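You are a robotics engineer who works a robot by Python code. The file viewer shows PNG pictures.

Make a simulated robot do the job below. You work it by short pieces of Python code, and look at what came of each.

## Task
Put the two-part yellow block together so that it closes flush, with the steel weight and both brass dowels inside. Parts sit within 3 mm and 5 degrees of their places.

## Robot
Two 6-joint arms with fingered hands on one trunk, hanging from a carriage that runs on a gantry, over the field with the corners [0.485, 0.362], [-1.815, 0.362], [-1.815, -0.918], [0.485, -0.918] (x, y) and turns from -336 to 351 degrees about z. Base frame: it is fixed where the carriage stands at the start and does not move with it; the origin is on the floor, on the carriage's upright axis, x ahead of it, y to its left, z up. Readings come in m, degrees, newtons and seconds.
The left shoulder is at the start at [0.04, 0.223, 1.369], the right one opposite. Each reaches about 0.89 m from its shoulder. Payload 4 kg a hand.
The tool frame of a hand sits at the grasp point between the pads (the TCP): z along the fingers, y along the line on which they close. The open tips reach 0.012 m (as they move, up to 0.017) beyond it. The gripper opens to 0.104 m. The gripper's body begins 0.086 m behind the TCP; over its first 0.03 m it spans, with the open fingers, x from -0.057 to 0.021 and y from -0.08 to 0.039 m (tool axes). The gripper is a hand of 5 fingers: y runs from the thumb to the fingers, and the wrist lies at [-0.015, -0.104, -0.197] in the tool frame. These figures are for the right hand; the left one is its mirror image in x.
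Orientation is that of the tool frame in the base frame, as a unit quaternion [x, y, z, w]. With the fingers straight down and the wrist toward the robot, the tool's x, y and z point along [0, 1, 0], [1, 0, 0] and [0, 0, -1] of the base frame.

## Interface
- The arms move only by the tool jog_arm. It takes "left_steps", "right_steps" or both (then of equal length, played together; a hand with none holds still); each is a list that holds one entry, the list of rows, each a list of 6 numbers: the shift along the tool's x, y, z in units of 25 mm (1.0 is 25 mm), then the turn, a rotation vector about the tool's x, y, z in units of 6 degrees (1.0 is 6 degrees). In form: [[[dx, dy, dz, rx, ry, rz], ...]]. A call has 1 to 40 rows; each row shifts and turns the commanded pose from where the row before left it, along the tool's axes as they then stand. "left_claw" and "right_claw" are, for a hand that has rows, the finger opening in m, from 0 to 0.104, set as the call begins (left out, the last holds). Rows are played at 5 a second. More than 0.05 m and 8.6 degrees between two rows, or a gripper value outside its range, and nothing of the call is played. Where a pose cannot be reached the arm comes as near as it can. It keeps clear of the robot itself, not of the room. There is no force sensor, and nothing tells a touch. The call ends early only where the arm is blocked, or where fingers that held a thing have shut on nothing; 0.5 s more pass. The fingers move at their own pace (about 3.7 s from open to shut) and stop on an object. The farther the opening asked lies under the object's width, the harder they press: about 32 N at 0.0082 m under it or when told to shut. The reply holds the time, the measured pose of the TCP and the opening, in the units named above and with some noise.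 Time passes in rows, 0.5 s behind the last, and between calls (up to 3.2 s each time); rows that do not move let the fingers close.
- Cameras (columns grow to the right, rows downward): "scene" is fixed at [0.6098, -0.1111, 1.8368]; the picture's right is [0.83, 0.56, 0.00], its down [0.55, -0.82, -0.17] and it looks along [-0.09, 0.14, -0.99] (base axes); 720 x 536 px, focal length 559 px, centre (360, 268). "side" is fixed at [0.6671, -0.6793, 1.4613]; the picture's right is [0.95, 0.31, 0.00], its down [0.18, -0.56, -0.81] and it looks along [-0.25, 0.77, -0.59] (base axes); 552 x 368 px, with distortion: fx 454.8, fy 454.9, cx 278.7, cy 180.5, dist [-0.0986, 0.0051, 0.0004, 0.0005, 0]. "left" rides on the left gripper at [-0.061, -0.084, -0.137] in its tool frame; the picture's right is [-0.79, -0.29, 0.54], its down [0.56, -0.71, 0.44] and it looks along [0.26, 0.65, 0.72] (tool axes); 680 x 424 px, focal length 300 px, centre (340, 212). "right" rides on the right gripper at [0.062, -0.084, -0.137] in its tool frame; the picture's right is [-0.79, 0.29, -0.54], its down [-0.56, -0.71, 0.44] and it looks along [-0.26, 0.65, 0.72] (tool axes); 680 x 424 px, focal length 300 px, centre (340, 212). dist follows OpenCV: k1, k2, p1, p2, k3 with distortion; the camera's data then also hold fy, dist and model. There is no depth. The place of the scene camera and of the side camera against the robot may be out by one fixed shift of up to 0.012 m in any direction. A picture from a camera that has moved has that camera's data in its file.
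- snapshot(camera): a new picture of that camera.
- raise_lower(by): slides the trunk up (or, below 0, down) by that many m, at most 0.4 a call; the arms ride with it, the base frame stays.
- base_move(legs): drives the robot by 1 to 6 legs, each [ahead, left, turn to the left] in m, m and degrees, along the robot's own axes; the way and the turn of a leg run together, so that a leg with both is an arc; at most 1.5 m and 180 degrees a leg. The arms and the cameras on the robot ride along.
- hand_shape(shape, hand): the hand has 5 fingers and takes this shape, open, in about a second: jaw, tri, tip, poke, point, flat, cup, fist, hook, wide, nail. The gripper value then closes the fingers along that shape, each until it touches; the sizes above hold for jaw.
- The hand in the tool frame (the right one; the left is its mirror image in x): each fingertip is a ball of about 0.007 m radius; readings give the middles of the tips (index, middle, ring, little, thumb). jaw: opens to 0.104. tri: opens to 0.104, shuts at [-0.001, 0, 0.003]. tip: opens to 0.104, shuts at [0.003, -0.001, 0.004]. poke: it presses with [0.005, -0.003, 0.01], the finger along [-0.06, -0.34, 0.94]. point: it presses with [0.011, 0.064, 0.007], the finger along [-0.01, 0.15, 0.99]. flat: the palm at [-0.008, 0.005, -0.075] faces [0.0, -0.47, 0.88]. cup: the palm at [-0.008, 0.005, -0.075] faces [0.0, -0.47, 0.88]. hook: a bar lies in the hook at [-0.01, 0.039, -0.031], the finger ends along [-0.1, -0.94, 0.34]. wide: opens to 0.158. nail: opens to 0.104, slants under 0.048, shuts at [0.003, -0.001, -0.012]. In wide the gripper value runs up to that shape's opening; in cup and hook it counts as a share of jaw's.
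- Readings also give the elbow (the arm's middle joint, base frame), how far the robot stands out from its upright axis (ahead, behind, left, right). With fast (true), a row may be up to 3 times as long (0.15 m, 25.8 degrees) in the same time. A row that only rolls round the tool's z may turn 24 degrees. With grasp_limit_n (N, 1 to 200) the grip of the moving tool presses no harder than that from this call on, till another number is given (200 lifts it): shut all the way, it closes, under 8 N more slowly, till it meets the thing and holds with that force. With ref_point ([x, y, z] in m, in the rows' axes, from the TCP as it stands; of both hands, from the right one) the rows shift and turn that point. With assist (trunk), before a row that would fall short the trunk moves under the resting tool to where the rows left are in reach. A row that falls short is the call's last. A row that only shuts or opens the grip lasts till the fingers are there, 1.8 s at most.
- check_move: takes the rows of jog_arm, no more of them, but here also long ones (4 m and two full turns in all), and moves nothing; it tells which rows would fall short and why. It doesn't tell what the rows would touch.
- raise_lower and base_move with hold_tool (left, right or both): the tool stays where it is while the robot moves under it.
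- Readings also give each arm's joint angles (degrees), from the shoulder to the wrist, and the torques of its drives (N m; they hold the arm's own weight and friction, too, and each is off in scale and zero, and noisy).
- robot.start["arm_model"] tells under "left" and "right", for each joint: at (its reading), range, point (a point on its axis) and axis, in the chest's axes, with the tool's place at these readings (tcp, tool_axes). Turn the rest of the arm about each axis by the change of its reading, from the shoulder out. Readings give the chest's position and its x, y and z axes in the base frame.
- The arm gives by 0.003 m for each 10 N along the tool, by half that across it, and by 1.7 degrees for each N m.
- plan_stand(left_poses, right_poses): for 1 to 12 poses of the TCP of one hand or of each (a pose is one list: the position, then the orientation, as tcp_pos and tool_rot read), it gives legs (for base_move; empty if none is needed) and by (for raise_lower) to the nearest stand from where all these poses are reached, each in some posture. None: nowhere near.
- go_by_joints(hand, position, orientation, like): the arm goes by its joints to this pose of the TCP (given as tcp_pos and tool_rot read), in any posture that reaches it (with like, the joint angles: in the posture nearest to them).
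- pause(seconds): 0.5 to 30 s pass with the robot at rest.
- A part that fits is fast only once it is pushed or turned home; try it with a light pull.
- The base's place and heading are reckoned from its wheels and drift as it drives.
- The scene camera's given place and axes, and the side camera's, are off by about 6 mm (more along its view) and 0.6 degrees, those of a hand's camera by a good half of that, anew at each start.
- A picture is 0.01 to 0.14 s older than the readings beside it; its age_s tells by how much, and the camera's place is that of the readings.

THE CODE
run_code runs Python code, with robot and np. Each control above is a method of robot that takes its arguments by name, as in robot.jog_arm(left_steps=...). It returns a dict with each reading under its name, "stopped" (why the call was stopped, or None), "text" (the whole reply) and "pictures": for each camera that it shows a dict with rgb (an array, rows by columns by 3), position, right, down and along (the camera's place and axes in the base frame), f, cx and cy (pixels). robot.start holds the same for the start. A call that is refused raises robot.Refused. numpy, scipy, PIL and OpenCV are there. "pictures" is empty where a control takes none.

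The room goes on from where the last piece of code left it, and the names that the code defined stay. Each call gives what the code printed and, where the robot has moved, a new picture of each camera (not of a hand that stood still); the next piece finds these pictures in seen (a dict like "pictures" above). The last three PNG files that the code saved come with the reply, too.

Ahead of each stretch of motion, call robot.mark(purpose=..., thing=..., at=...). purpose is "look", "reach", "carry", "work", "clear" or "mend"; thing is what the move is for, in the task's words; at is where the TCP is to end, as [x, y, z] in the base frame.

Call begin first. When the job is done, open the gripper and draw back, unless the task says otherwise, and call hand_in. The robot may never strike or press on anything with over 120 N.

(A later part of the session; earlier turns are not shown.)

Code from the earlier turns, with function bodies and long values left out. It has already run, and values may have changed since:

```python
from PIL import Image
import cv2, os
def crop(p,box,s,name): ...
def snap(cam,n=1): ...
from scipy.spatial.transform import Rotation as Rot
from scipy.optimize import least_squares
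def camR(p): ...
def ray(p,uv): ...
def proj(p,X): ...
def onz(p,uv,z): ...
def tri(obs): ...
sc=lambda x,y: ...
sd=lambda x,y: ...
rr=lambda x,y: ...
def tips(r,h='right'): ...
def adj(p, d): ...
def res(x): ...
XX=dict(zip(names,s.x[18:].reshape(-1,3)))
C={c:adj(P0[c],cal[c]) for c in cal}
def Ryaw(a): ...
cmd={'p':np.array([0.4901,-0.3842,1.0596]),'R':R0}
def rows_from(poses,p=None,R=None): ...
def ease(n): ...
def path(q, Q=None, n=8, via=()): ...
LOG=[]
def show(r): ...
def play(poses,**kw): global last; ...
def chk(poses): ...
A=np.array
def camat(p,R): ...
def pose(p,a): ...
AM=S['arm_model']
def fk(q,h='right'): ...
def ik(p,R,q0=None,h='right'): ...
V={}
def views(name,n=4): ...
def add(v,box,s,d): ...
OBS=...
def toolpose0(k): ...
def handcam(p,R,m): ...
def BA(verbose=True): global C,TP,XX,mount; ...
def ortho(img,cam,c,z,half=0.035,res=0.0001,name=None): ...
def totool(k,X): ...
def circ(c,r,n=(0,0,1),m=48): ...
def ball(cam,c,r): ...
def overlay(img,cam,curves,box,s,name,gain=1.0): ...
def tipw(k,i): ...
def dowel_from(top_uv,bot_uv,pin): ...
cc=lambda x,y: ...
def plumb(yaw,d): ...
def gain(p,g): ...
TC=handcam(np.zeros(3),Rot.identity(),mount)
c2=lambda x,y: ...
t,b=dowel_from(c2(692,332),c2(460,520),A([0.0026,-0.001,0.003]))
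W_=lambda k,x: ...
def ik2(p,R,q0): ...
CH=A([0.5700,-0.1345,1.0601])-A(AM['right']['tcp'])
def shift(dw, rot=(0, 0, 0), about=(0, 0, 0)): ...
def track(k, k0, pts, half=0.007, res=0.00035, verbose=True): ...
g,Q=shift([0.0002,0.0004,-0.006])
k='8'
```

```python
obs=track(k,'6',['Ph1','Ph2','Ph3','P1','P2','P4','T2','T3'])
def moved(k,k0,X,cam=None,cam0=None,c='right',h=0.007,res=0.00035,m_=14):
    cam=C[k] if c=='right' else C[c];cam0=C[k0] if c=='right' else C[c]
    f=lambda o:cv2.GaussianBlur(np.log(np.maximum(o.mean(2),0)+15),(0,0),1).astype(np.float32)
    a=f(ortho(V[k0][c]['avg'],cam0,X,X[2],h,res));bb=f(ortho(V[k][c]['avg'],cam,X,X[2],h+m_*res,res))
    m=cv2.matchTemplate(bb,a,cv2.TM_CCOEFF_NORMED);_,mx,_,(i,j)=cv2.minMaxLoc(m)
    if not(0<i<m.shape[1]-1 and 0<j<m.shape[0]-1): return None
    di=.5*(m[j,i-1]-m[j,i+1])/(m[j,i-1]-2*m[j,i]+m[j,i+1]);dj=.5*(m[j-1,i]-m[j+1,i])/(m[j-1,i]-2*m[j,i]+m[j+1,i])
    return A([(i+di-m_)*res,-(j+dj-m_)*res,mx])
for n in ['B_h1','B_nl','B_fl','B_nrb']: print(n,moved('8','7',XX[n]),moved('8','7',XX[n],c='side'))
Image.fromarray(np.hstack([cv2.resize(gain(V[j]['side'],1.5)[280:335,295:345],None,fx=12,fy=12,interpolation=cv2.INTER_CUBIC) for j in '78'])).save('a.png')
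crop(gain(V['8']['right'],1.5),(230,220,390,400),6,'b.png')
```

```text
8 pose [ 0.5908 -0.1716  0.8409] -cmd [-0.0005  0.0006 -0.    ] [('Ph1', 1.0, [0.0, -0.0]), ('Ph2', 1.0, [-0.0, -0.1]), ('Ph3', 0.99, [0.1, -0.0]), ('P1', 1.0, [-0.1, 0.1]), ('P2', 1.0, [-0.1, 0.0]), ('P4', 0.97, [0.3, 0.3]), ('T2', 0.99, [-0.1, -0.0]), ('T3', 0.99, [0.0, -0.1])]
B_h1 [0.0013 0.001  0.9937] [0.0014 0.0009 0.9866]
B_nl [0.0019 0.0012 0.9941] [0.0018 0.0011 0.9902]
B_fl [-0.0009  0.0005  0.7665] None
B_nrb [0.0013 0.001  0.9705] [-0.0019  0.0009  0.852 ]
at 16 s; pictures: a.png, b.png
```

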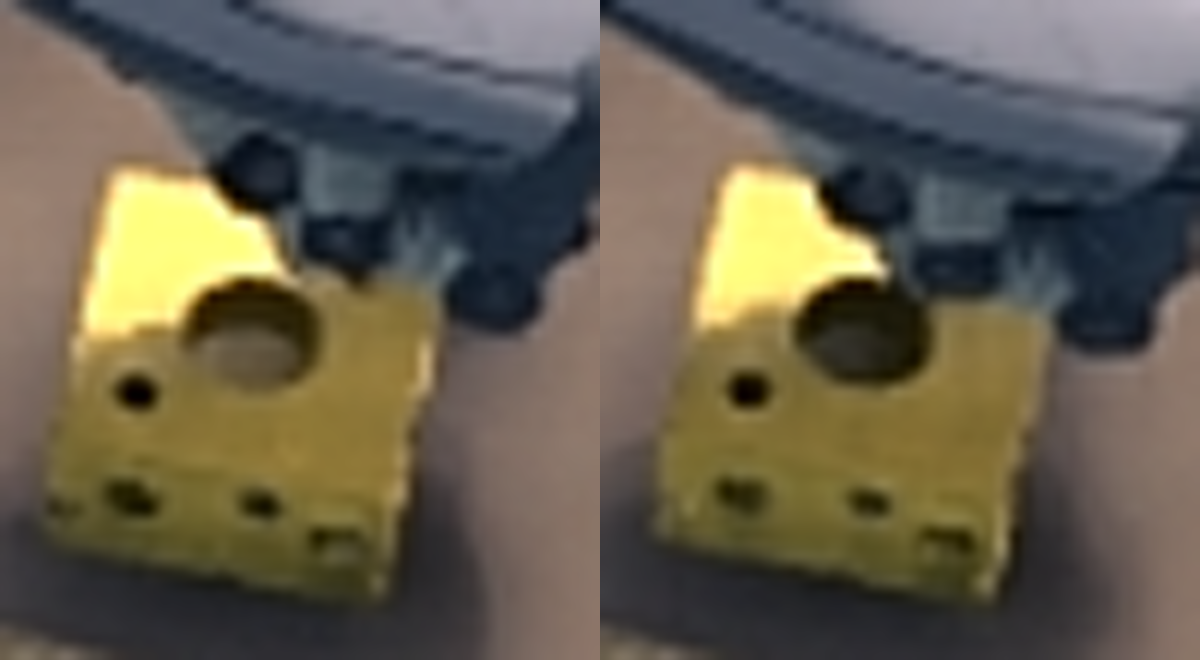

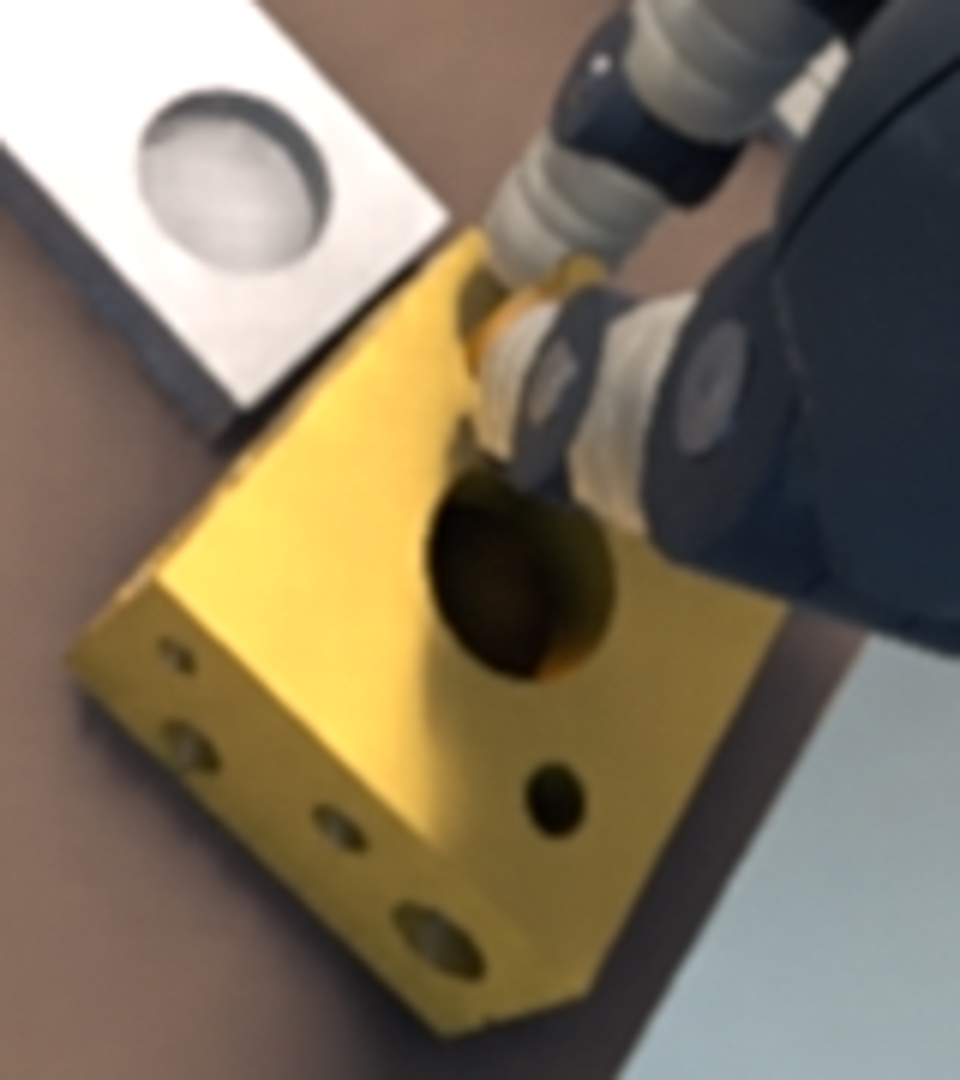

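```python
g,Q=shift([-0.0002,-0.0003,-0.0062])
r=play(path(g,Q,n=4))
k='9';v=views(k)
PL=['Ph1','Ph2','Ph3','P1','P2','P4','T2','T3']
track(k,'6',PL)
print('world top',W_(k,t),'bot',W_(k,b))
for n in ['B_h1','B_nl']: print(n,moved(k,'7',XX[n]),moved(k,'7',XX[n],c='side'))
overlay(V[k]['right'],TC,[circ(t,.0027,b-t),circ(b,.0027,b-t)],(295,250,345,300),20,'a.png',1.6)
```

```text
t 17.4 stopped None tcp [0.5905, -0.1738, 0.8369] cmd [ 0.5911 -0.1725  0.8347] rot err [ 0.01 -0.2  -0.03] open 0.0029
 tips [[0.0057, 0.0061, 0.0043], [-0.01, -0.0025, -0.0582], [-0.027, -0.0037, -0.0666], [-0.0423, -0.0072, -0.0698], [0.0001, -0.0091, 0.0015]]
 q [5.3, 29.9, 0.0, 83.1, 52.1, -51.2, -31.0] tq [10.16, 9.4, -1.08, 5.22, -0.44, 0.43, -0.33] chest [0.0789, 0.2497, 1.3689]
9 pose [ 0.59   -0.1728  0.8367] -cmd [-0.0011 -0.0003  0.002 ] [('Ph1', 0.99, [0.0, -0.1]), ('Ph2', 0.99, [0.1, -0.1]), ('Ph3', 0.99, [0.1, -0.0]), ('P1', 1.0, [-0.0, 0.1]), ('P2', 1.0, [-0.0, 0.1]), ('P4', 0.99, [0.1, 0.2]), ('T2', 0.99, [-0.1, 0.1]), ('T3', 0.99, [-0.0, -0.1])]
world top [ 0.5885 -0.1698  0.8386] bot [ 0.5885 -0.1699  0.8164]
B_h1 [0.0009 0.0003 0.9886] [0.0011 0.0003 0.9921]
B_nl [0.0011 0.0004 0.9929] [ 0.001  -0.0002  0.9181]
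at 17 s; pictures: scene, right, side, a.png
```

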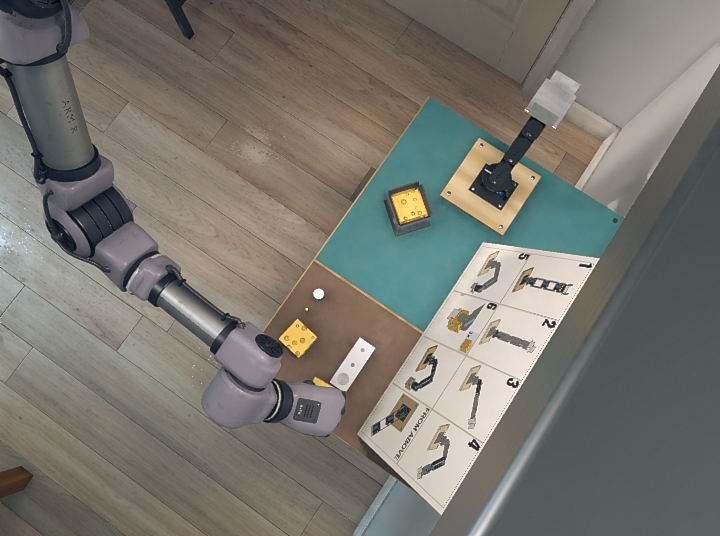

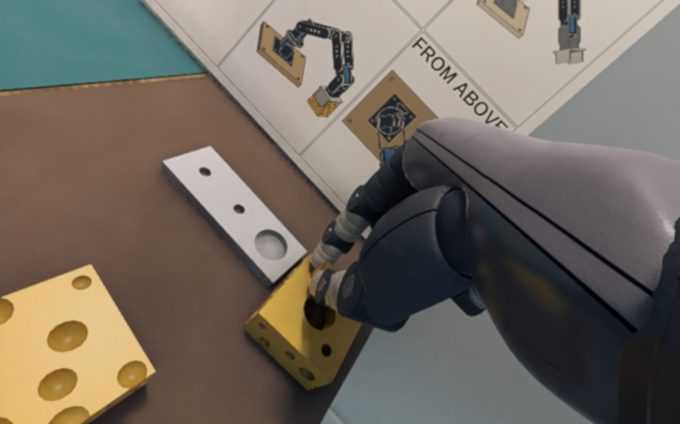

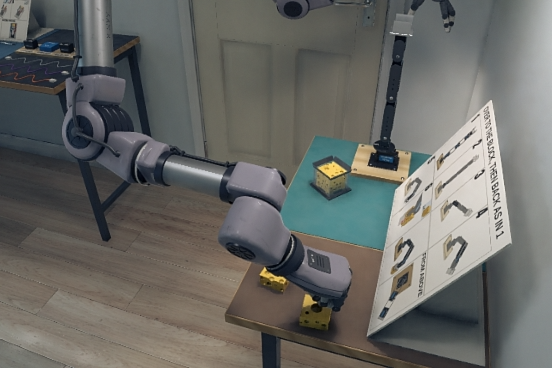

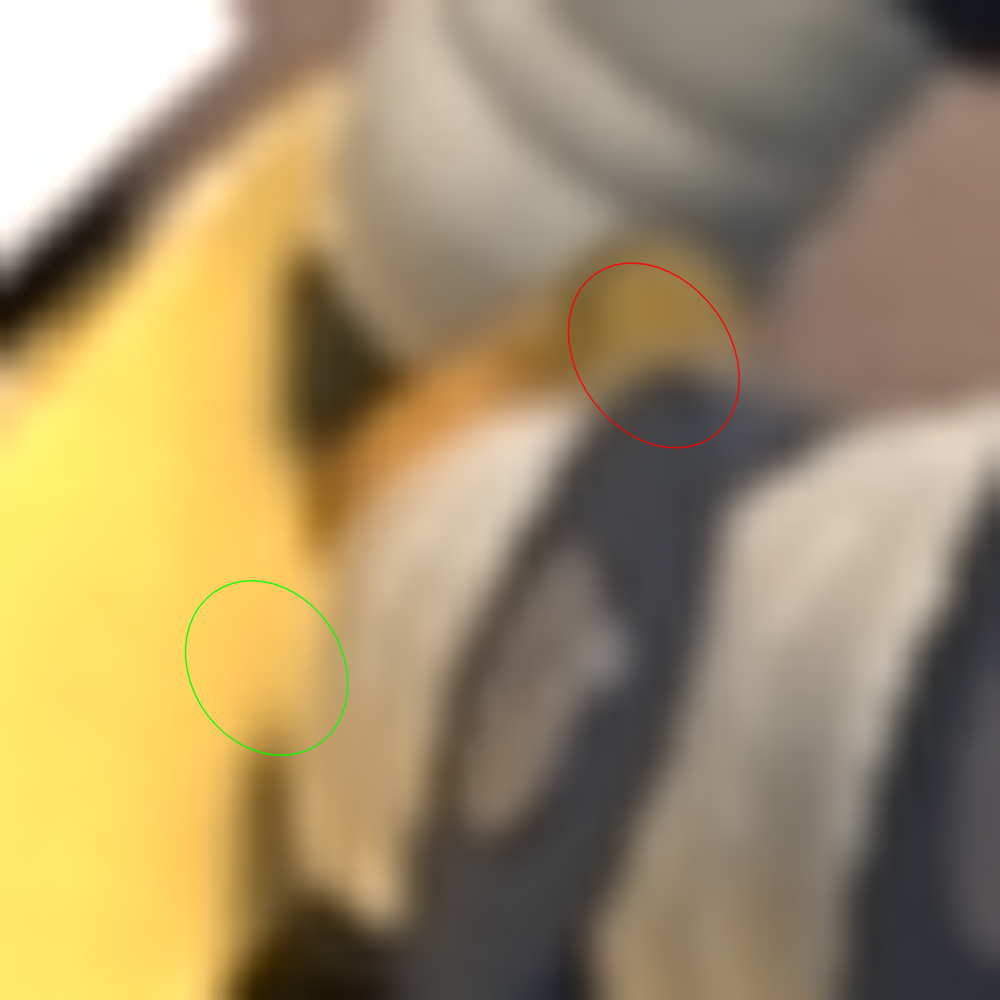

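```python
g,Q=shift([0.0002,0.0002,-0.0045])
r=play([(cmd['p'],Q)]+path(g,Q,n=4),right_claw=0.0,grasp_limit_n=16)
k='10';v=views(k)
track(k,'6',PL)
print('world top',W_(k,t),'bot',W_(k,b))
for n in ['B_h1','B_nl']: print(n,moved(k,'7',XX[n]),moved(k,'7',XX[n],c='side'))
overlay(V[k]['right'],TC,[circ(t,.0027,b-t),circ(b,.0027,b-t)],(295,250,345,300),20,'a.png',1.6)
```

```text
t 18.6 stopped None tcp [0.591, -0.174, 0.8369] cmd [ 0.5913 -0.1723  0.8302] rot err [ 0.01 -0.2  -0.03] open 0.0009
 tips [[0.0055, 0.0056, 0.0048], [-0.01, -0.0025, -0.0582], [-0.0278, -0.0035, -0.0645], [-0.0423, -0.0072, -0.0698], [-0.0025, -0.0064, 0.002]]
 q [5.4, 29.8, 0.0, 82.8, 52.1, -51.1, -31.2] tq [7.15, 9.18, -1.09, 3.68, -0.48, 0.28, -0.37] chest [0.0791, 0.2495, 1.3689]
10 pose [ 0.5912 -0.173   0.8363] -cmd [-0.     -0.0007  0.0061] [('Ph1', 1.0, [0.1, -0.0]), ('Ph2', 1.0, [0.1, -0.1]), ('Ph3', 0.99, [0.2, -0.1]), ('P1', 1.0, [-0.0, 0.1]), ('P2', 1.0, [-0.0, 0.0]), ('P4', 0.94, [-0.2, -0.3]), ('T2', 0.99, [-0.1, 0.1]), ('T3', 0.99, [-0.0, -0.0])]
world top [ 0.5898 -0.17    0.8382] bot [ 0.5897 -0.1701  0.816 ]
B_h1 [ 0.0034 -0.0012  0.9877] [ 0.0035 -0.0013  0.9891]
B_nl [ 0.0035 -0.0011  0.9877] [ 0.0034 -0.0015  0.9582]
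at 19 s; pictures: scene, side, a.png
```

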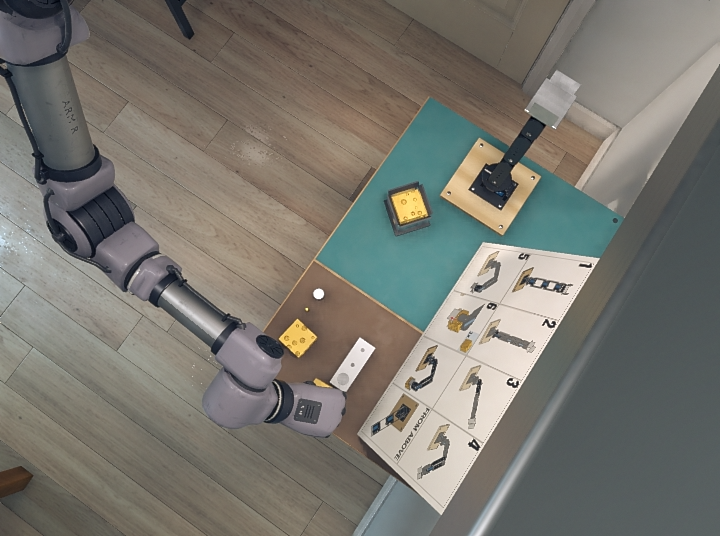

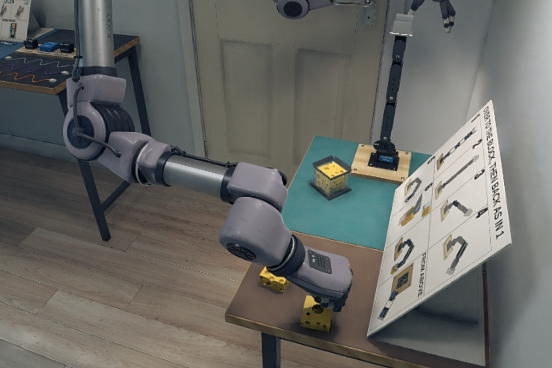

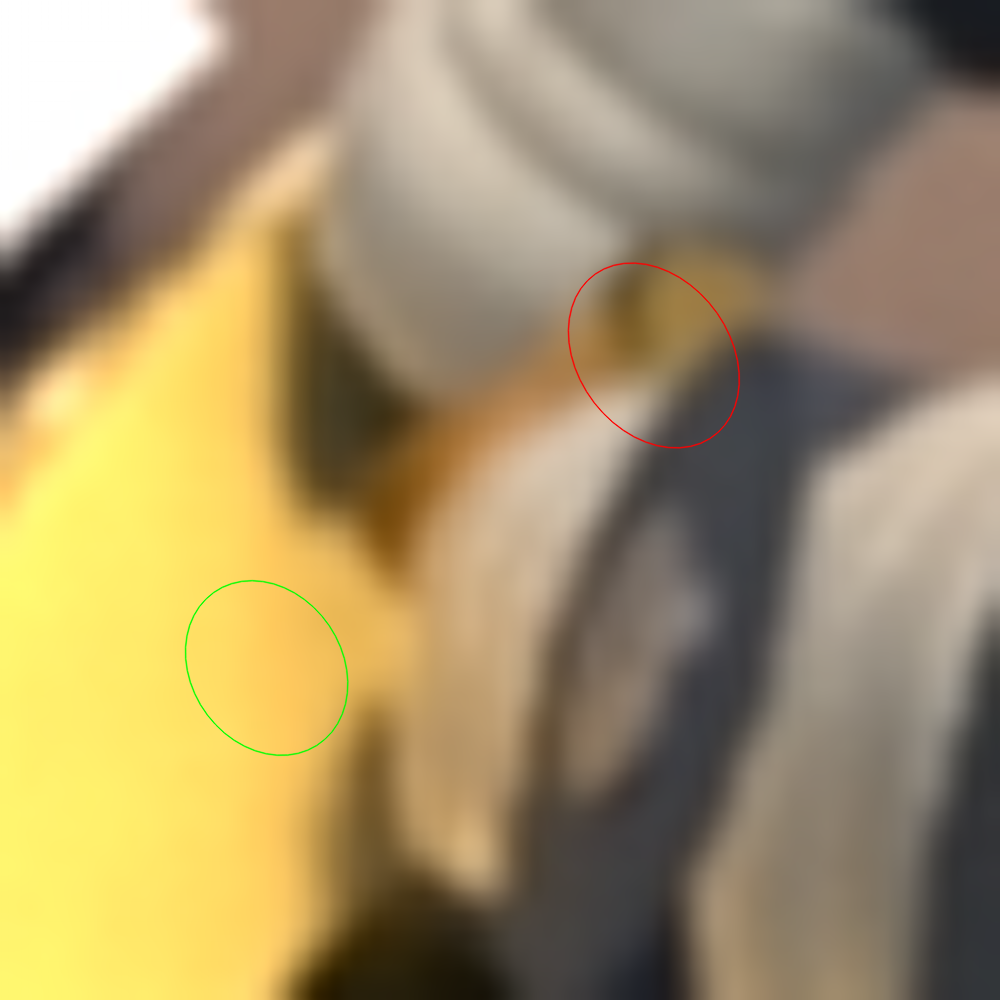

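```python
def height_on(cam,uv,xy):
    s=least_squares(lambda z:proj(cam,[xy[0],xy[1],z[0]])[0]-uv,[0.83],x_scale=.001);return s.x[0],s.fun
c3=lambda x,y:A([295+x/20,250+y/20])
print(height_on(C['10'],c3(700,325),XX['B_h2'][:2]+[0.0035,-0.0012]))
print(height_on(C['9'],c3(660,325),XX['B_h2'][:2]+[0.0011,0.0002]))
print(height_on(C['8'],c3(650,335),XX['B_h2'][:2]+[0.0017,0.0007]))
for nm,k in [('a.png','6'),('b.png','4')]:
    u=proj(C[k],XX['B_c'])[0].astype(int)
    overlay(V[k]['right'],C[k],[circ(XX['B_c']-[0,0,d],.0099) for d in (0,.009,.012)],(u[0]-35,u[1]-35,u[0]+35,min(424,u[1]+35)),14,nm,2.2)
overlay(V['2']['side'],C['side'],[circ(XX['W']-[0,0,d],.0095) for d in (0,.023)]+[circ(XX['D1']-[0,0,d],.0027) for d in (0,.0235)],(265,228,300,263),28,'c.png',1.6)
```

```text
(np.float64(0.8382771138657839), array([-0.0545, -0.0684]))
(np.float64(0.8388419704412711), array([-0.4687, -0.5794]))
(np.float64(0.8426091736979789), array([0.2988, 0.3712]))
at 19 s; pictures: a.png, b.png, c.png
```

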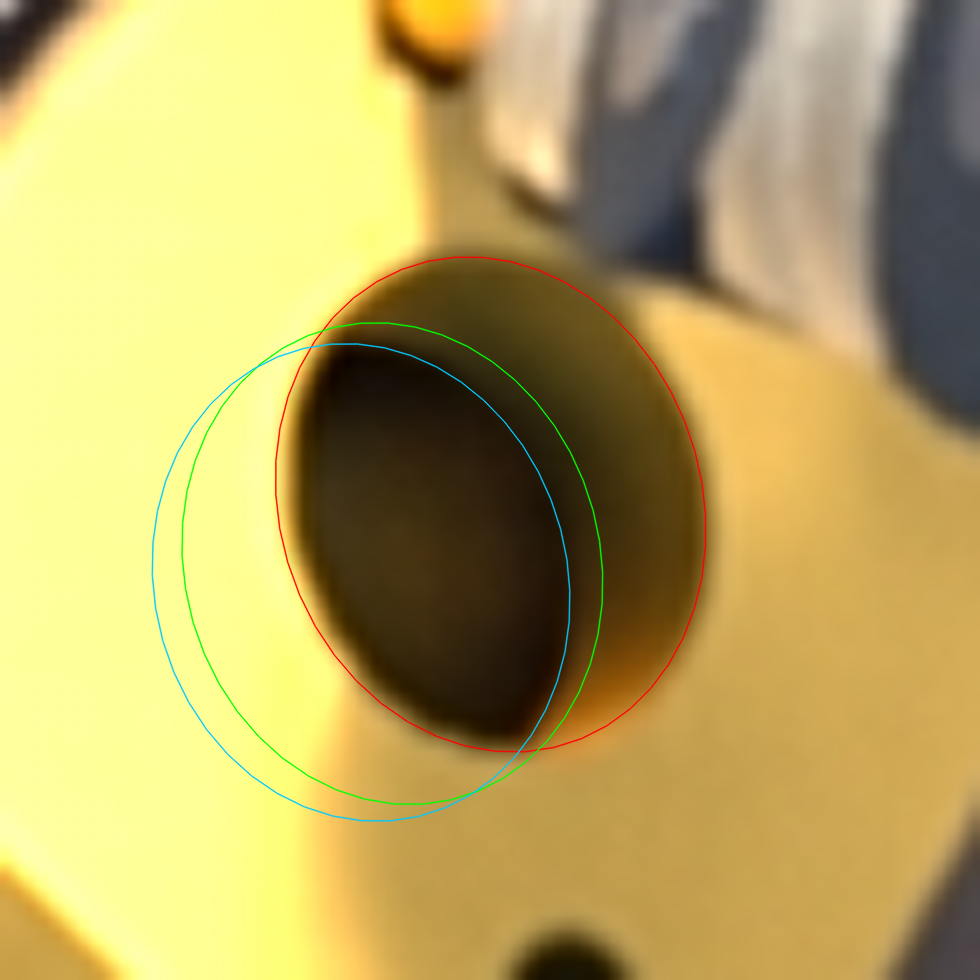

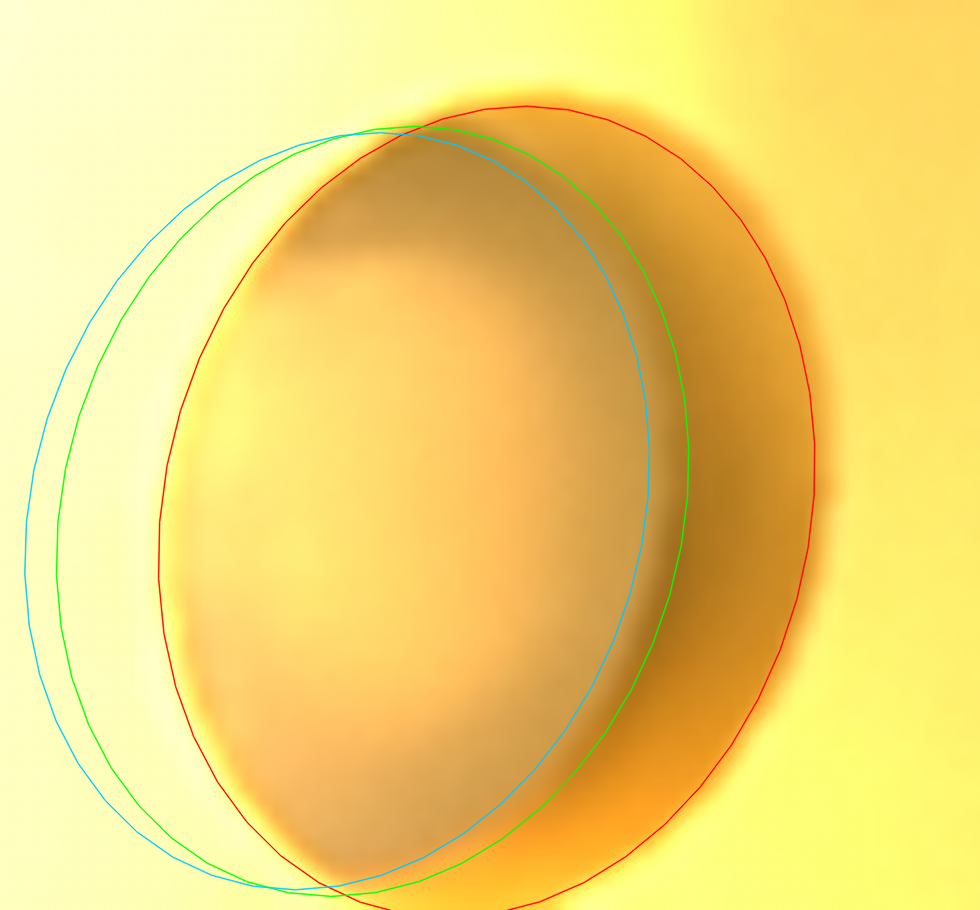

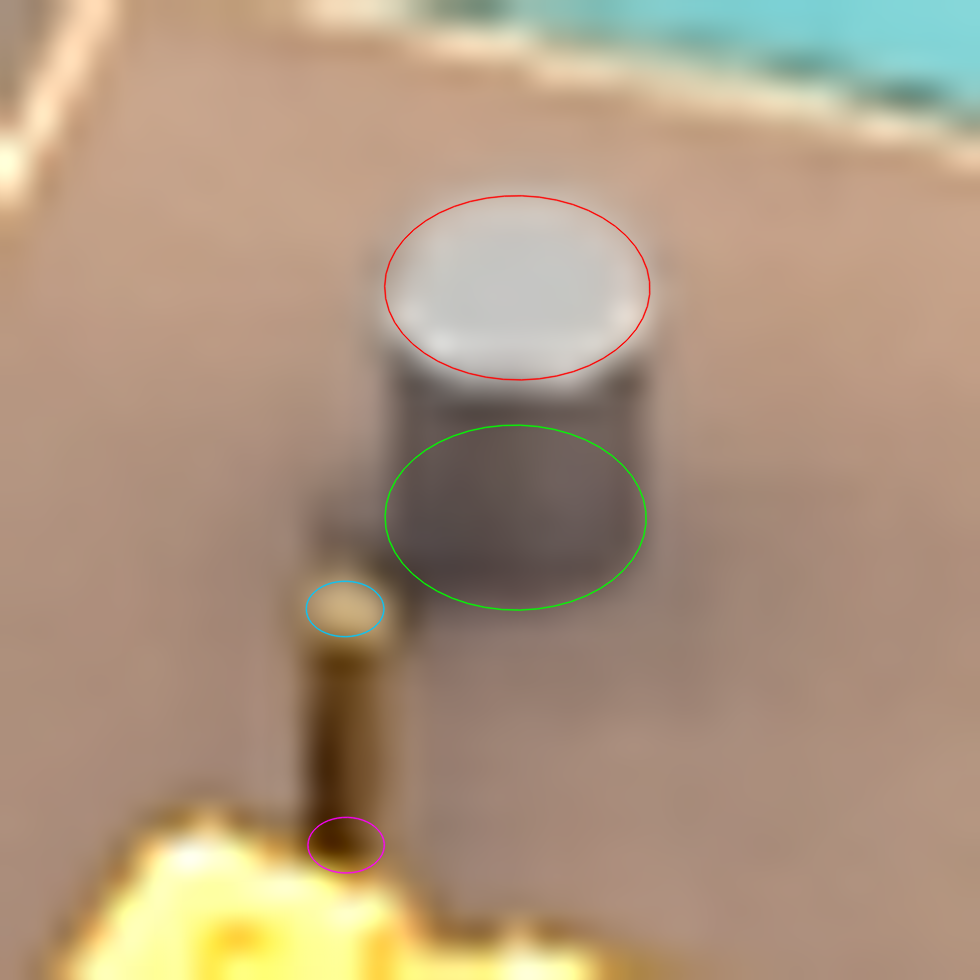

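```python
p=cmd['p'].copy();Q=cmd['R']
robot.mark(purpose='clear',thing='brass dowel',at=(p+[0,0,0.010]).tolist())
r=play([(p+[0,0,z],Q) for z in (0.0045,0.006,0.0065,0.008,0.010)],right_claw=0.016)
k='11';v=views(k)
track(k,'6',PL)
for n in ['B_h1','B_nl']: print(n,moved(k,'7',XX[n],m_=20),moved(k,'7',XX[n],c='side',m_=20))
H=XX['B_h2']+[0.0035,-0.0012,0]
overlay(V[k]['right'],C[k],[circ(H+[0,0,z],.0027) for z in (0,0.0116,0.014)],(295,250,345,300),20,'a.png',1.6)
```

```text
t 20.8 stopped None tcp [0.5906, -0.1714, 0.8404] cmd [ 0.5913 -0.1723  0.8402] rot err [ 0.01 -0.2  -0.03] open 0.0164
 tips [[0.007, 0.0149, 0.004], [-0.01, -0.0042, -0.047], [-0.0261, -0.0067, -0.0561], [-0.0415, -0.0102, -0.0623], [-0.0001, -0.0155, 0.0028]]
 q [5.0, 30.1, 0.0, 84.0, 51.8, -51.5, -30.1] tq [11.24, 10.37, -1.03, 7.1, -0.47, 0.59, -0.13] chest [0.0789, 0.2499, 1.3688]
11 pose [ 0.5898 -0.1713  0.8405] -cmd [-0.0015  0.001   0.0003] [('Ph1', 1.0, [0.1, -0.1]), ('Ph2', 1.0, [0.1, -0.0]), ('Ph3', 0.99, [0.1, 0.0]), ('P1', 1.0, [-0.0, 0.1]), ('P2', 1.0, [-0.1, -0.0]), ('P4', 0.99, [-0.2, -0.0]), ('T2', 0.99, [-0.0, 0.0]), ('T3', 0.99, [0.0, -0.0])]
B_h1 [ 0.0017 -0.0004  0.9848] [ 0.0016 -0.0005  0.9644]
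B_nl [ 0.0018 -0.0001  0.9844] [ 0.     -0.0011  0.7939]
at 21 s; pictures: scene, right, side, a.png
```

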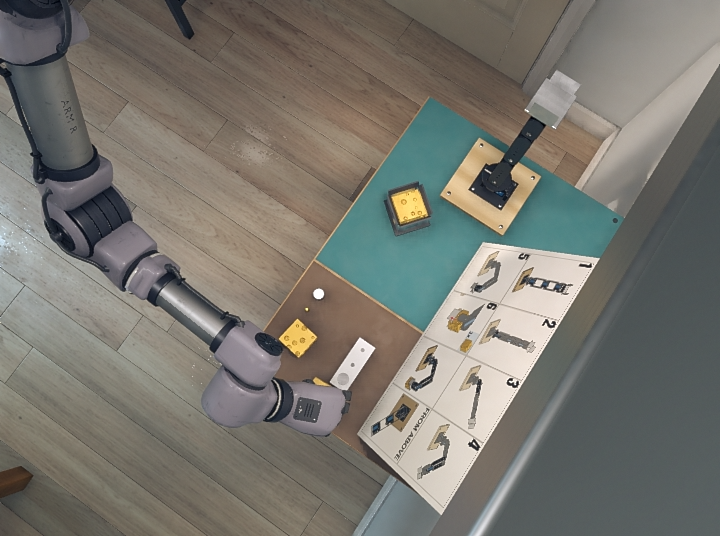

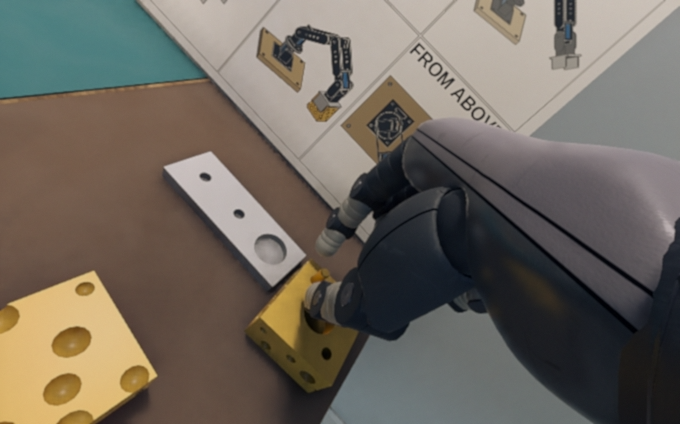

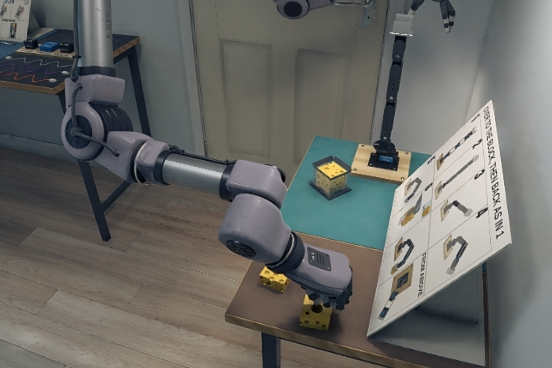

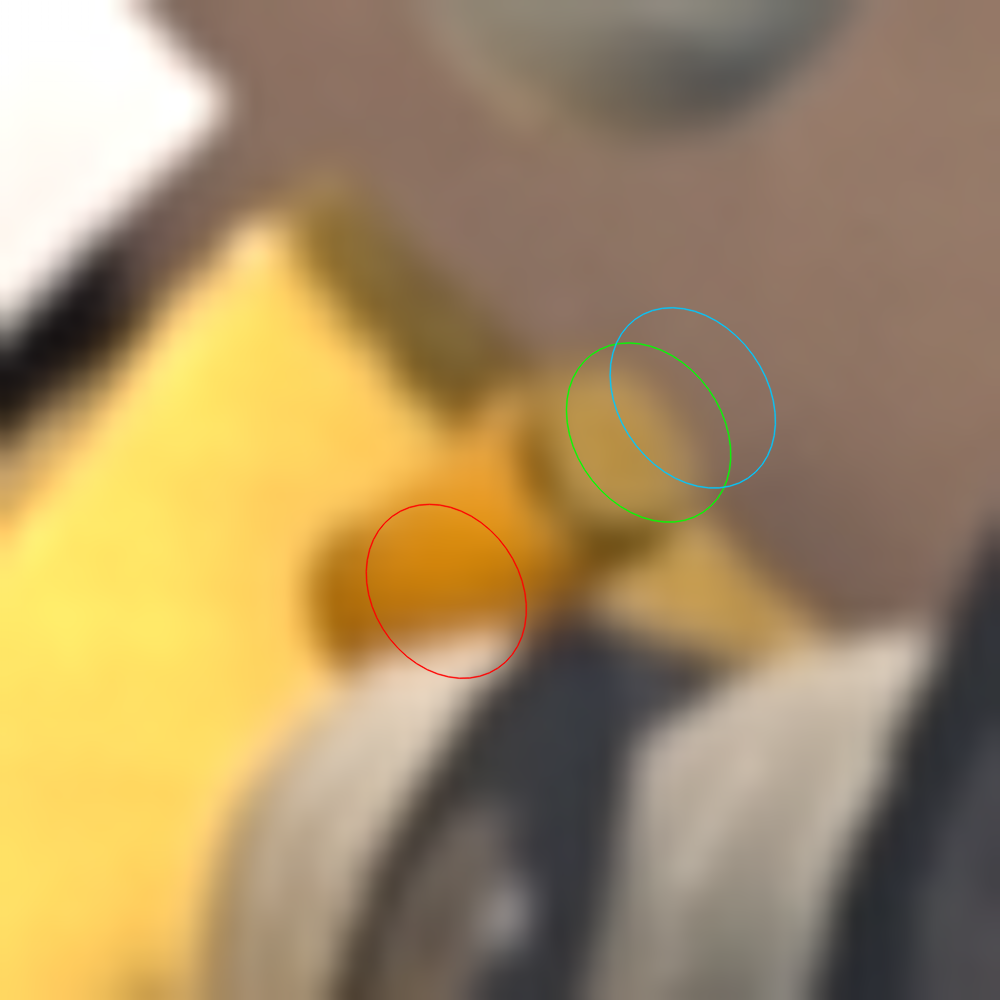

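```python
H=XX['B_h2']+[0.0018,-0.0005,0]
print(height_on(C['11'],c3(612,455),H[:2]))
overlay(V[k]['right'],C[k],[circ(H+[0,0,z],.0027) for z in (0,0.0116,0.014)],(295,250,345,300),20,'a.png',1.6)
```

```text
(np.float64(0.836334685024344), array([-0.3838, -0.4859]))
at 21 s; pictures: a.png
```

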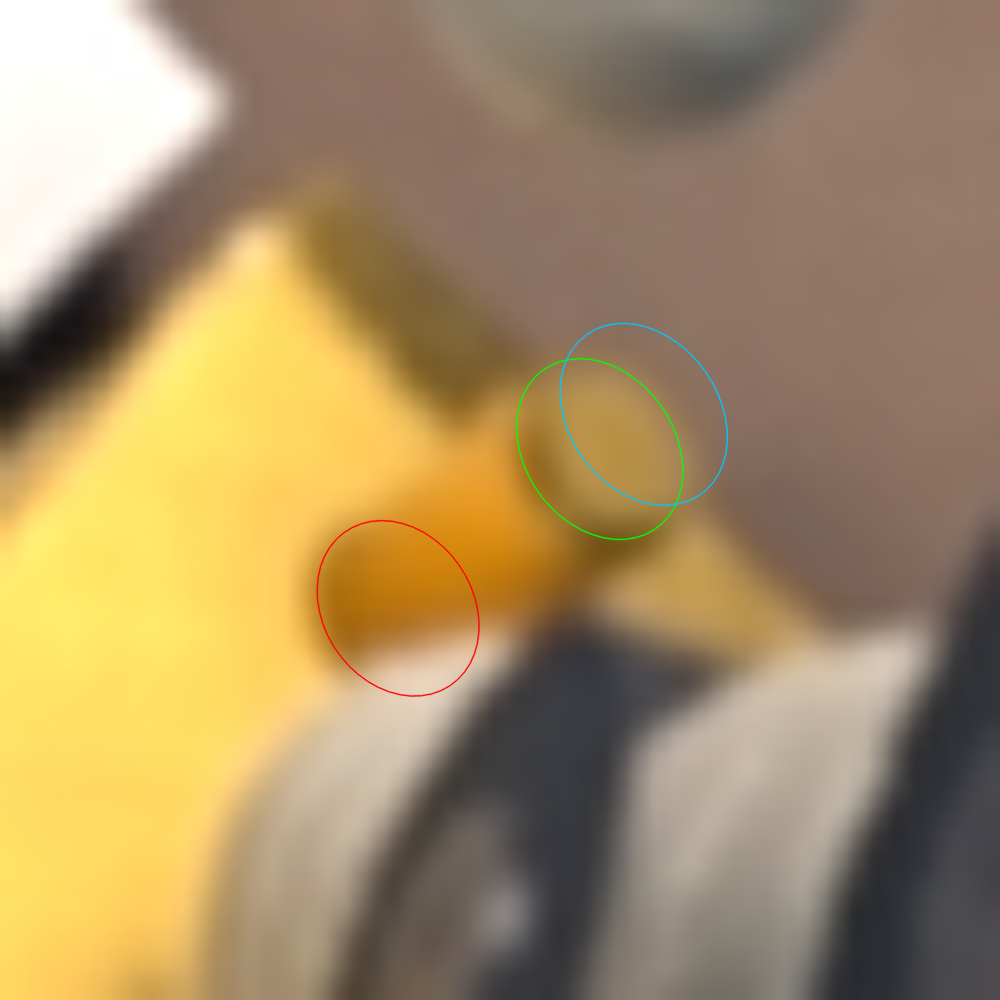

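```python
Rg=cmd['R'];tg=A([0.0032,-0.0003,-0.0014])
g=A([0.4692,-0.0722,0.8238])-Rg.apply(tg)
robot.mark(purpose='reach',thing='second brass dowel',at=g.tolist())
p=cmd['p'].copy()
ps=path(g,Rg,n=16,via=[p+[0,0,0.035],p+[0,0,0.04],g+[0,0,0.055],g+[0,0,0.04],g+[0,0,0.03]])
print(A([q for q,_ in ps]))
r=play(ps)
k='12';v=views(k)
crop(gain(v['right'],1.3),(200,170,420,400),5,'a.png')
```

```text
[[ 0.5912 -0.1723  0.846 ]
 [ 0.5905 -0.1717  0.8531]
 [ 0.5877 -0.1694  0.8603]
 [ 0.5809 -0.1639  0.8664]
 [ 0.5689 -0.1542  0.8707]
 [ 0.5519 -0.1405  0.8728]
 [ 0.532  -0.1244  0.8727]
 [ 0.5122 -0.1085  0.8705]
 [ 0.4953 -0.0949  0.8666]
 [ 0.4832 -0.0851  0.8614]
 [ 0.4759 -0.0792  0.8552]
 [ 0.4724 -0.0763  0.8483]
 [ 0.4711 -0.0753  0.841 ]
 [ 0.4708 -0.075   0.8339]
 [ 0.4707 -0.075   0.8273]
 [ 0.4707 -0.075   0.8223]]
t 24.5 stopped None tcp [0.4686, -0.0743, 0.8211] cmd [ 0.4707 -0.075   0.8223] rot err [ 0.01 -0.2  -0.03] open 0.0164
 tips [[0.007, 0.0149, 0.004], [-0.01, -0.0042, -0.047], [-0.0261, -0.0067, -0.0561], [-0.0415, -0.0102, -0.0623], [-0.0001, -0.0155, 0.0028]]
 q [-19.0, 22.3, 0.0, 108.6, 35.3, -47.1, -18.2] tq [5.07, 7.29, -1.08, 7.51, -0.65, 0.73, -0.14] chest [0.0789, 0.2498, 1.3688]
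at 24 s; pictures: scene, right, side, a.png
```

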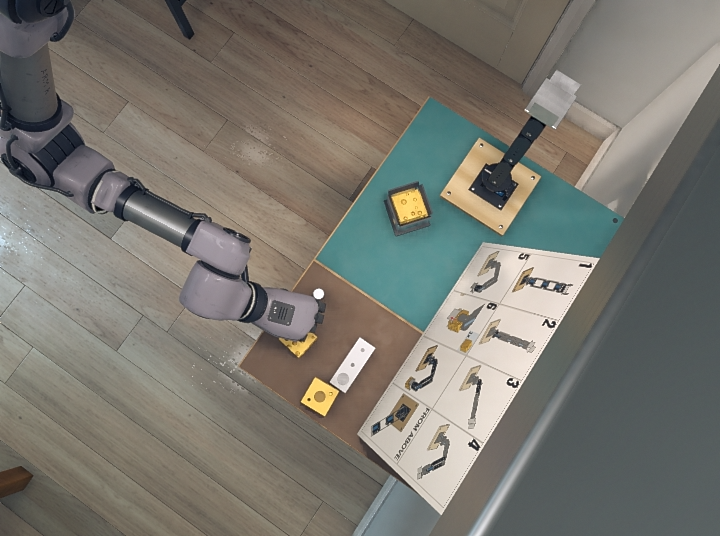

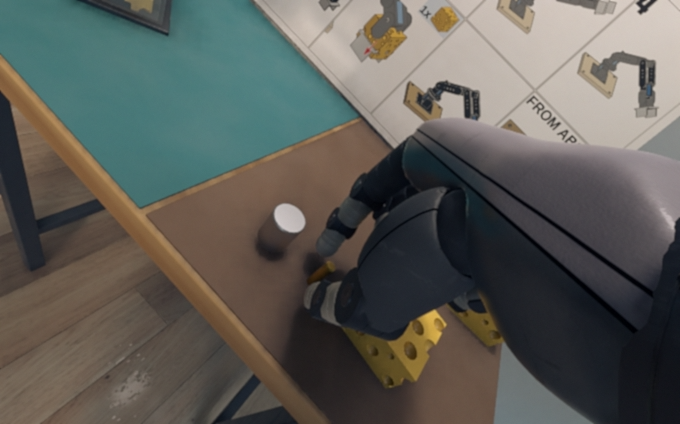

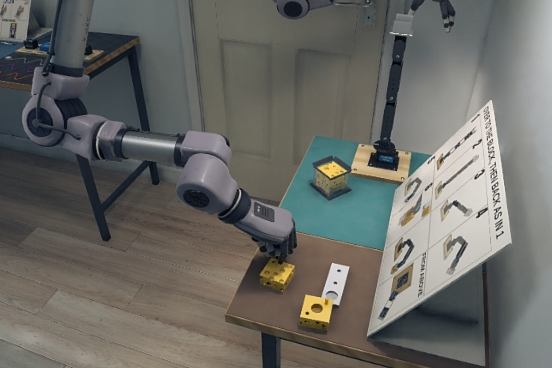

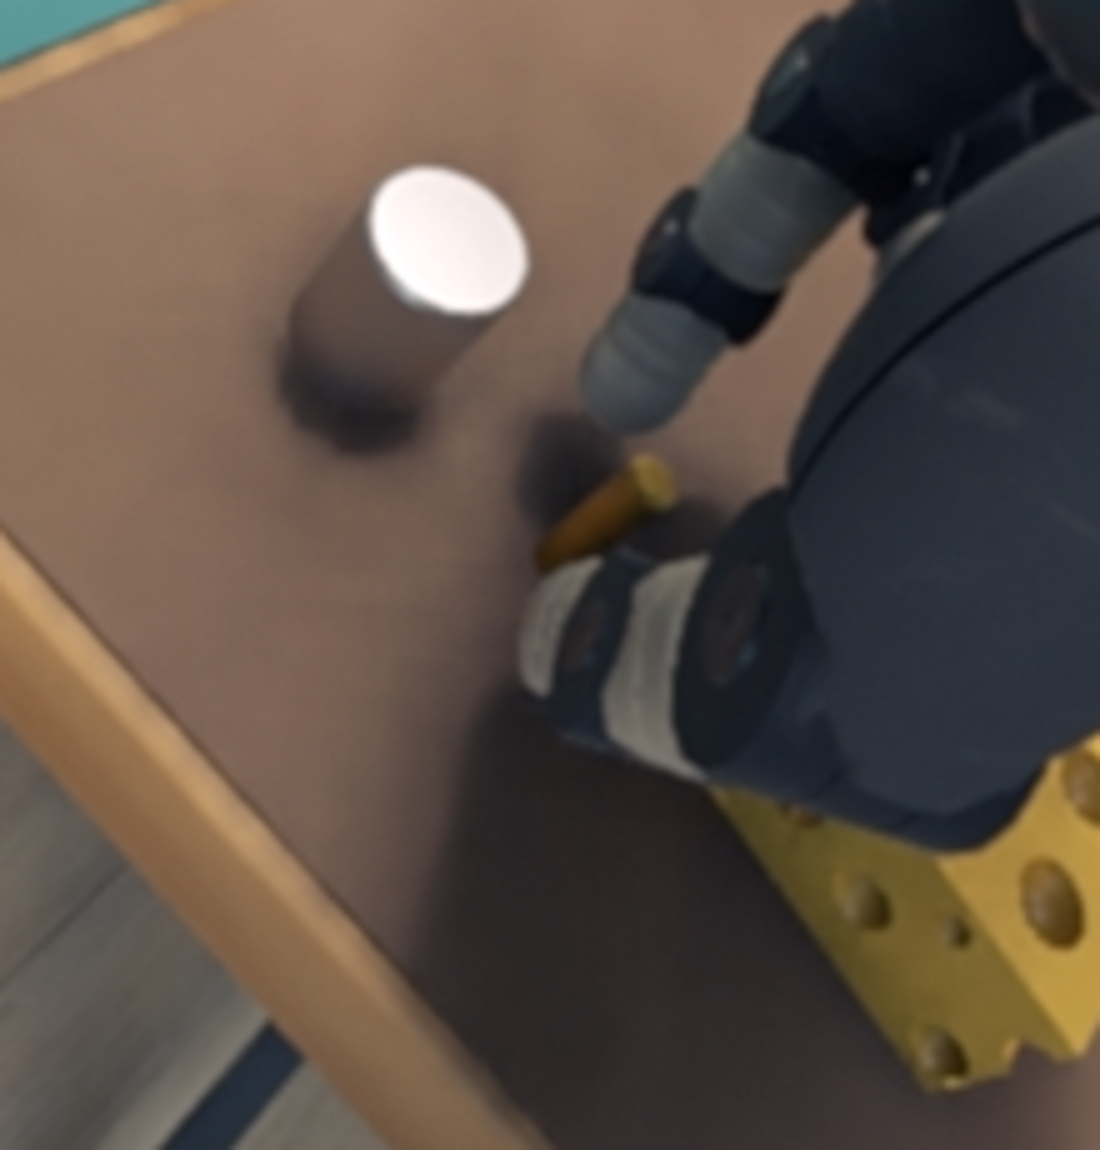

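```python
add('12',(200,170),5,dict(D1=(653,484),W=(448,240),T4=(938,857)))
TPs=dict(TP);Cs=dict(C);BA(False)
for j in TPs:
    if j not in TP: TP[j]=TPs[j];C[j]=Cs[j]
TC=handcam(np.zeros(3),Rot.identity(),mount)
print(XX['D1'],XX['W'],XX['T4'],totool('12',XX['D1']))
for n in ['B_h1','B_nl','B_fr','B_nr','B_c']: print(n,moved('12','0',XX[n],c='scene',h=0.013 if n=='B_c' else .007),moved('12','0',XX[n],c='side',h=0.013 if n=='B_c' else .007))
crop(gain(v['side'],1.1),(290,265,360,335),14,'c.png')
```

```text
cost 875.861422818334 n 212 mount [-0.0036  0.0008  0.002  -0.0004  0.012   0.0108] sd [0.0005 0.0004 0.0006 0.0021 0.0019 0.0019]
0 [ 0.4882 -0.3784  1.0589] [-0.0019  0.0059 -0.0007 -0.0015 -0.0008  0.001 ]
1 [ 0.5702 -0.1336  1.0587] [ 0.0002  0.0006 -0.0014  0.0019 -0.0013  0.0028]
12 [ 0.465  -0.075   0.8227] [-0.0044 -0.0005  0.0012  0.0002  0.0004 -0.0044]
2 [ 0.6051 -0.1424  0.9184] [ 0.0008 -0.0001 -0.001   0.     -0.0007 -0.0003]
3 [ 0.626  -0.1446  0.8418] [ 0.0012  0.      0.0008 -0.0004  0.0003 -0.001 ]
4 [ 0.6248 -0.1434  0.8218] [ 0.001  -0.0008  0.0008 -0.0005  0.0004  0.0003]
6 [ 0.5892 -0.1709  0.8508] [ 0.0013  0.0004  0.      0.0001 -0.0005 -0.0003]
big scene B_nl [-0.3574  0.8459]
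big 0 B_nr [-0.7945  0.0922]
big scene B_h1 [-0.2052  0.6807]
big scene D1 [-1.7919  0.8939]
big side D1 [-1.5289  1.7028]
big scene W [-1.2863  0.1962]
big side W [-0.8804  0.795 ]
big scene T2 [-0.7977 -0.0978]
big scene T3 [-0.9901  0.0167]
big scene T4 [ 6.4996 -4.0242]
big side T4 [ 4.1746 -1.6324]
big scene P2 [-0.1936 -0.794 ]
big side P2 [ 0.6776 -0.0842]
big side D2b [ 0.6039 -0.6353]
big 1 T3 [-0.6317 -0.4266]
big side Bd [-0.141   0.6197]
big 0 Bd [-0.6011 -0.3788]
big 1 D1 [1.1689 0.8483]
big 12 D1 [-0.9077 -1.9807]
big 12 W [-0.4504 -0.7773]
big 12 T4 [0.9803 3.214 ]
0 right 0 [-1.2094  0.0713]
0 right 1 [-2.5686 -0.0004]
0 right 4 [ 2.647 -1.542]
0 scene 0 [0.8329 0.5363]
0 side 3 [0.0923 1.1136]
0 side 2 [ 0.7145 -1.1217]
2 right 0 [-0.8317  1.3587]
2 side 4 [ 0.2071 -1.1307]
3 right 0 [-0.9887 -0.2541]
3 side 4 [ 0.5438 -0.5607]
[ 0.4713 -0.0727  0.8187] [ 0.4738 -0.0365  0.8187] [ 0.4655 -0.1282  0.8149] [-0.0002  0.0063  0.0047]
B_h1 [ 0.0014 -0.0005  0.9862] [ 0.0016 -0.0007  0.9801]
B_nl [ 0.0017 -0.0006  0.9954] [ 0.0017 -0.0003  0.9924]
B_fr [ 0.0017 -0.0007  0.9915] [ 0.0014 -0.0007  0.9801]
B_nr [ 0.0016 -0.0005  0.988 ] [ 0.0017 -0.0004  0.9864]
B_c [ 0.0016 -0.0006  0.9739] [ 0.0017 -0.0006  0.9838]
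at 24 s; pictures: c.png
```

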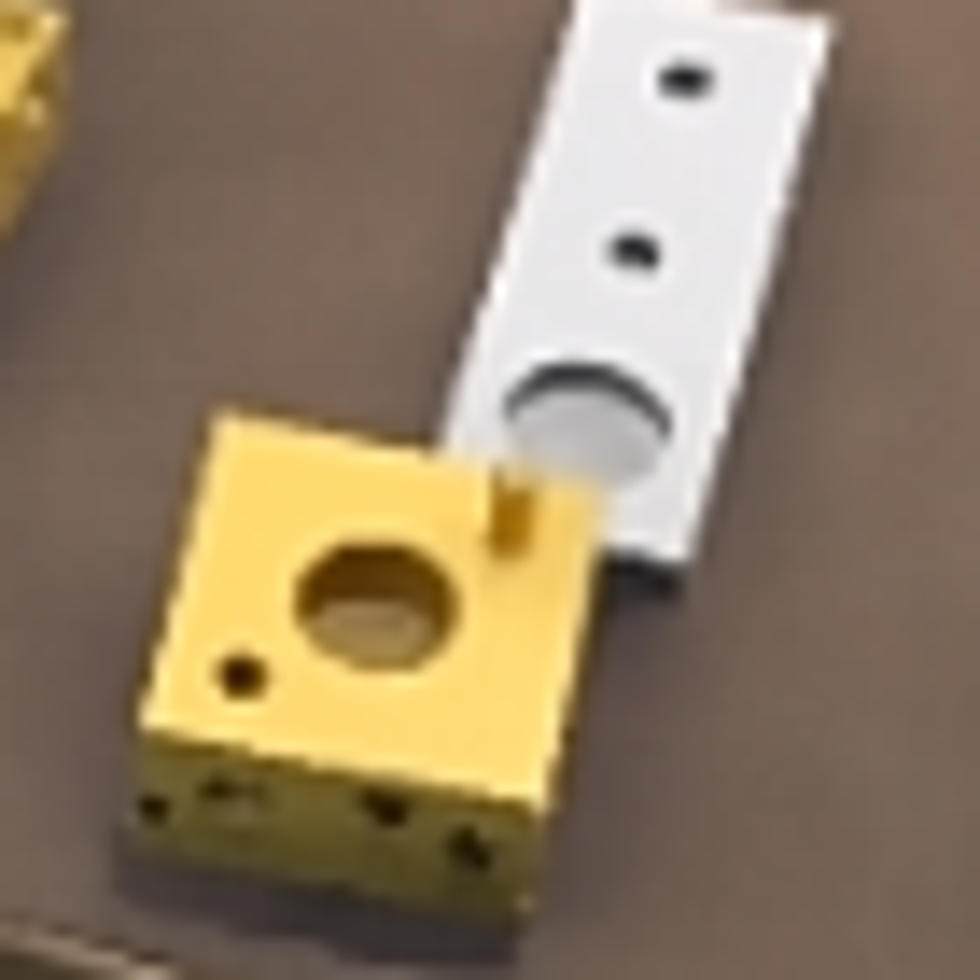

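```python
OBS[:]=[o for o in OBS if not(o[0]=='12' and o[1]=='T4')]
def reBA():
    global TC
    TPs=dict(TP);Cs=dict(C);BA(False)
    for j in TPs:
        if j not in TP: TP[j]=TPs[j];C[j]=Cs[j]
    TC=handcam(np.zeros(3),Rot.identity(),mount)
reBA()
print(XX['D1'],XX['W'],XX['B_h1'],totool('12',XX['D1']),totool('12',onz(C['12'],(330.6,266.8),XX['D2'][2])))
```

```text
cost 74.55993012332465 n 210 mount [-0.0054  0.0011  0.0014  0.0039 -0.0022  0.0026] sd [0.0005 0.0004 0.0006 0.0021 0.0019 0.0019]
0 [ 0.4909 -0.3832  1.0594] [ 0.0008  0.0012 -0.0002 -0.0004 -0.0003  0.0012]
1 [ 0.57   -0.1341  1.0604] [ 0.0001  0.0001  0.0002 -0.0002 -0.0005  0.0018]
12 [ 0.4693 -0.0744  0.8215] [-0.      0.     -0.     -0.     -0.      0.0001]
2 [ 0.6044 -0.1423  0.9188] [ 0.0001 -0.     -0.0005  0.0002  0.0002 -0.0001]
3 [ 0.6249 -0.1443  0.8415] [ 0.0001  0.0002  0.0005  0.0001  0.0004 -0.0012]
4 [ 0.6235 -0.1432  0.8212] [-0.0004 -0.0006  0.0003  0.0002  0.0002 -0.0001]
6 [ 0.588  -0.1712  0.8504] [ 0.0001  0.0001 -0.0003  0.0003 -0.0001 -0.0004]
big 0 B_nr [-0.7029  0.282 ]
big side D2b [ 0.4048 -0.6817]
big 1 B_nr [ 0.7986 -0.0443]
0 right 0 [0.4686 0.5936]
0 right 1 [-0.8853  0.742 ]
0 right 4 [ 1.0794 -1.5728]
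0 scene 0 [-0.4026 -0.0583]
0 side 3 [-0.1797  0.5605]
0 side 2 [ 0.3679 -1.1339]
2 right 0 [0.0723 1.7145]
2 side 4 [-0.5874 -0.9798]
3 right 0 [-0.1561  0.0799]
3 side 4 [-0.332 -1.204]
[ 0.4691 -0.0722  0.8242] [ 0.4708 -0.0373  0.8247] [ 0.5622 -0.1992  0.8247] [ 0.0022  0.0009 -0.0026] [ 0.0021  0.0012 -0.0021]
at 24 s; pictures: none, as the robot has not moved
```

```python
g=cmd['p']+Rg.apply([-0.0009,0.0007,-0.0005])
r=play([(g,Rg)]*7,right_claw=0.0,grasp_limit_n=6)
k='13';v=views(k)
overlay(V[k]['right'],TC,[circ(t,.0027,b-t),circ(b,.0027,b-t)],(295,250,345,300),20,'a.png',2)
```

```text
t 26.1 stopped None tcp [0.4698, -0.0745, 0.8223] cmd [ 0.4716 -0.0756  0.8229] rot err [ 0.01 -0.2  -0.03] open 0.0
 tips [[0.0066, 0.0064, 0.0054], [-0.0093, -0.0034, -0.0531], [-0.027, -0.0061, -0.0615], [-0.042, -0.0088, -0.0667], [-0.001, -0.0078, 0.0032]]
 q [-18.8, 22.4, 0.0, 108.7, 35.3, -47.3, -18.1] tq [4.88, 6.87, -1.13, 7.22, -0.52, 0.76, -0.17] chest [0.0789, 0.2498, 1.3688]
at 26 s; pictures: scene, right, side, a.png
```

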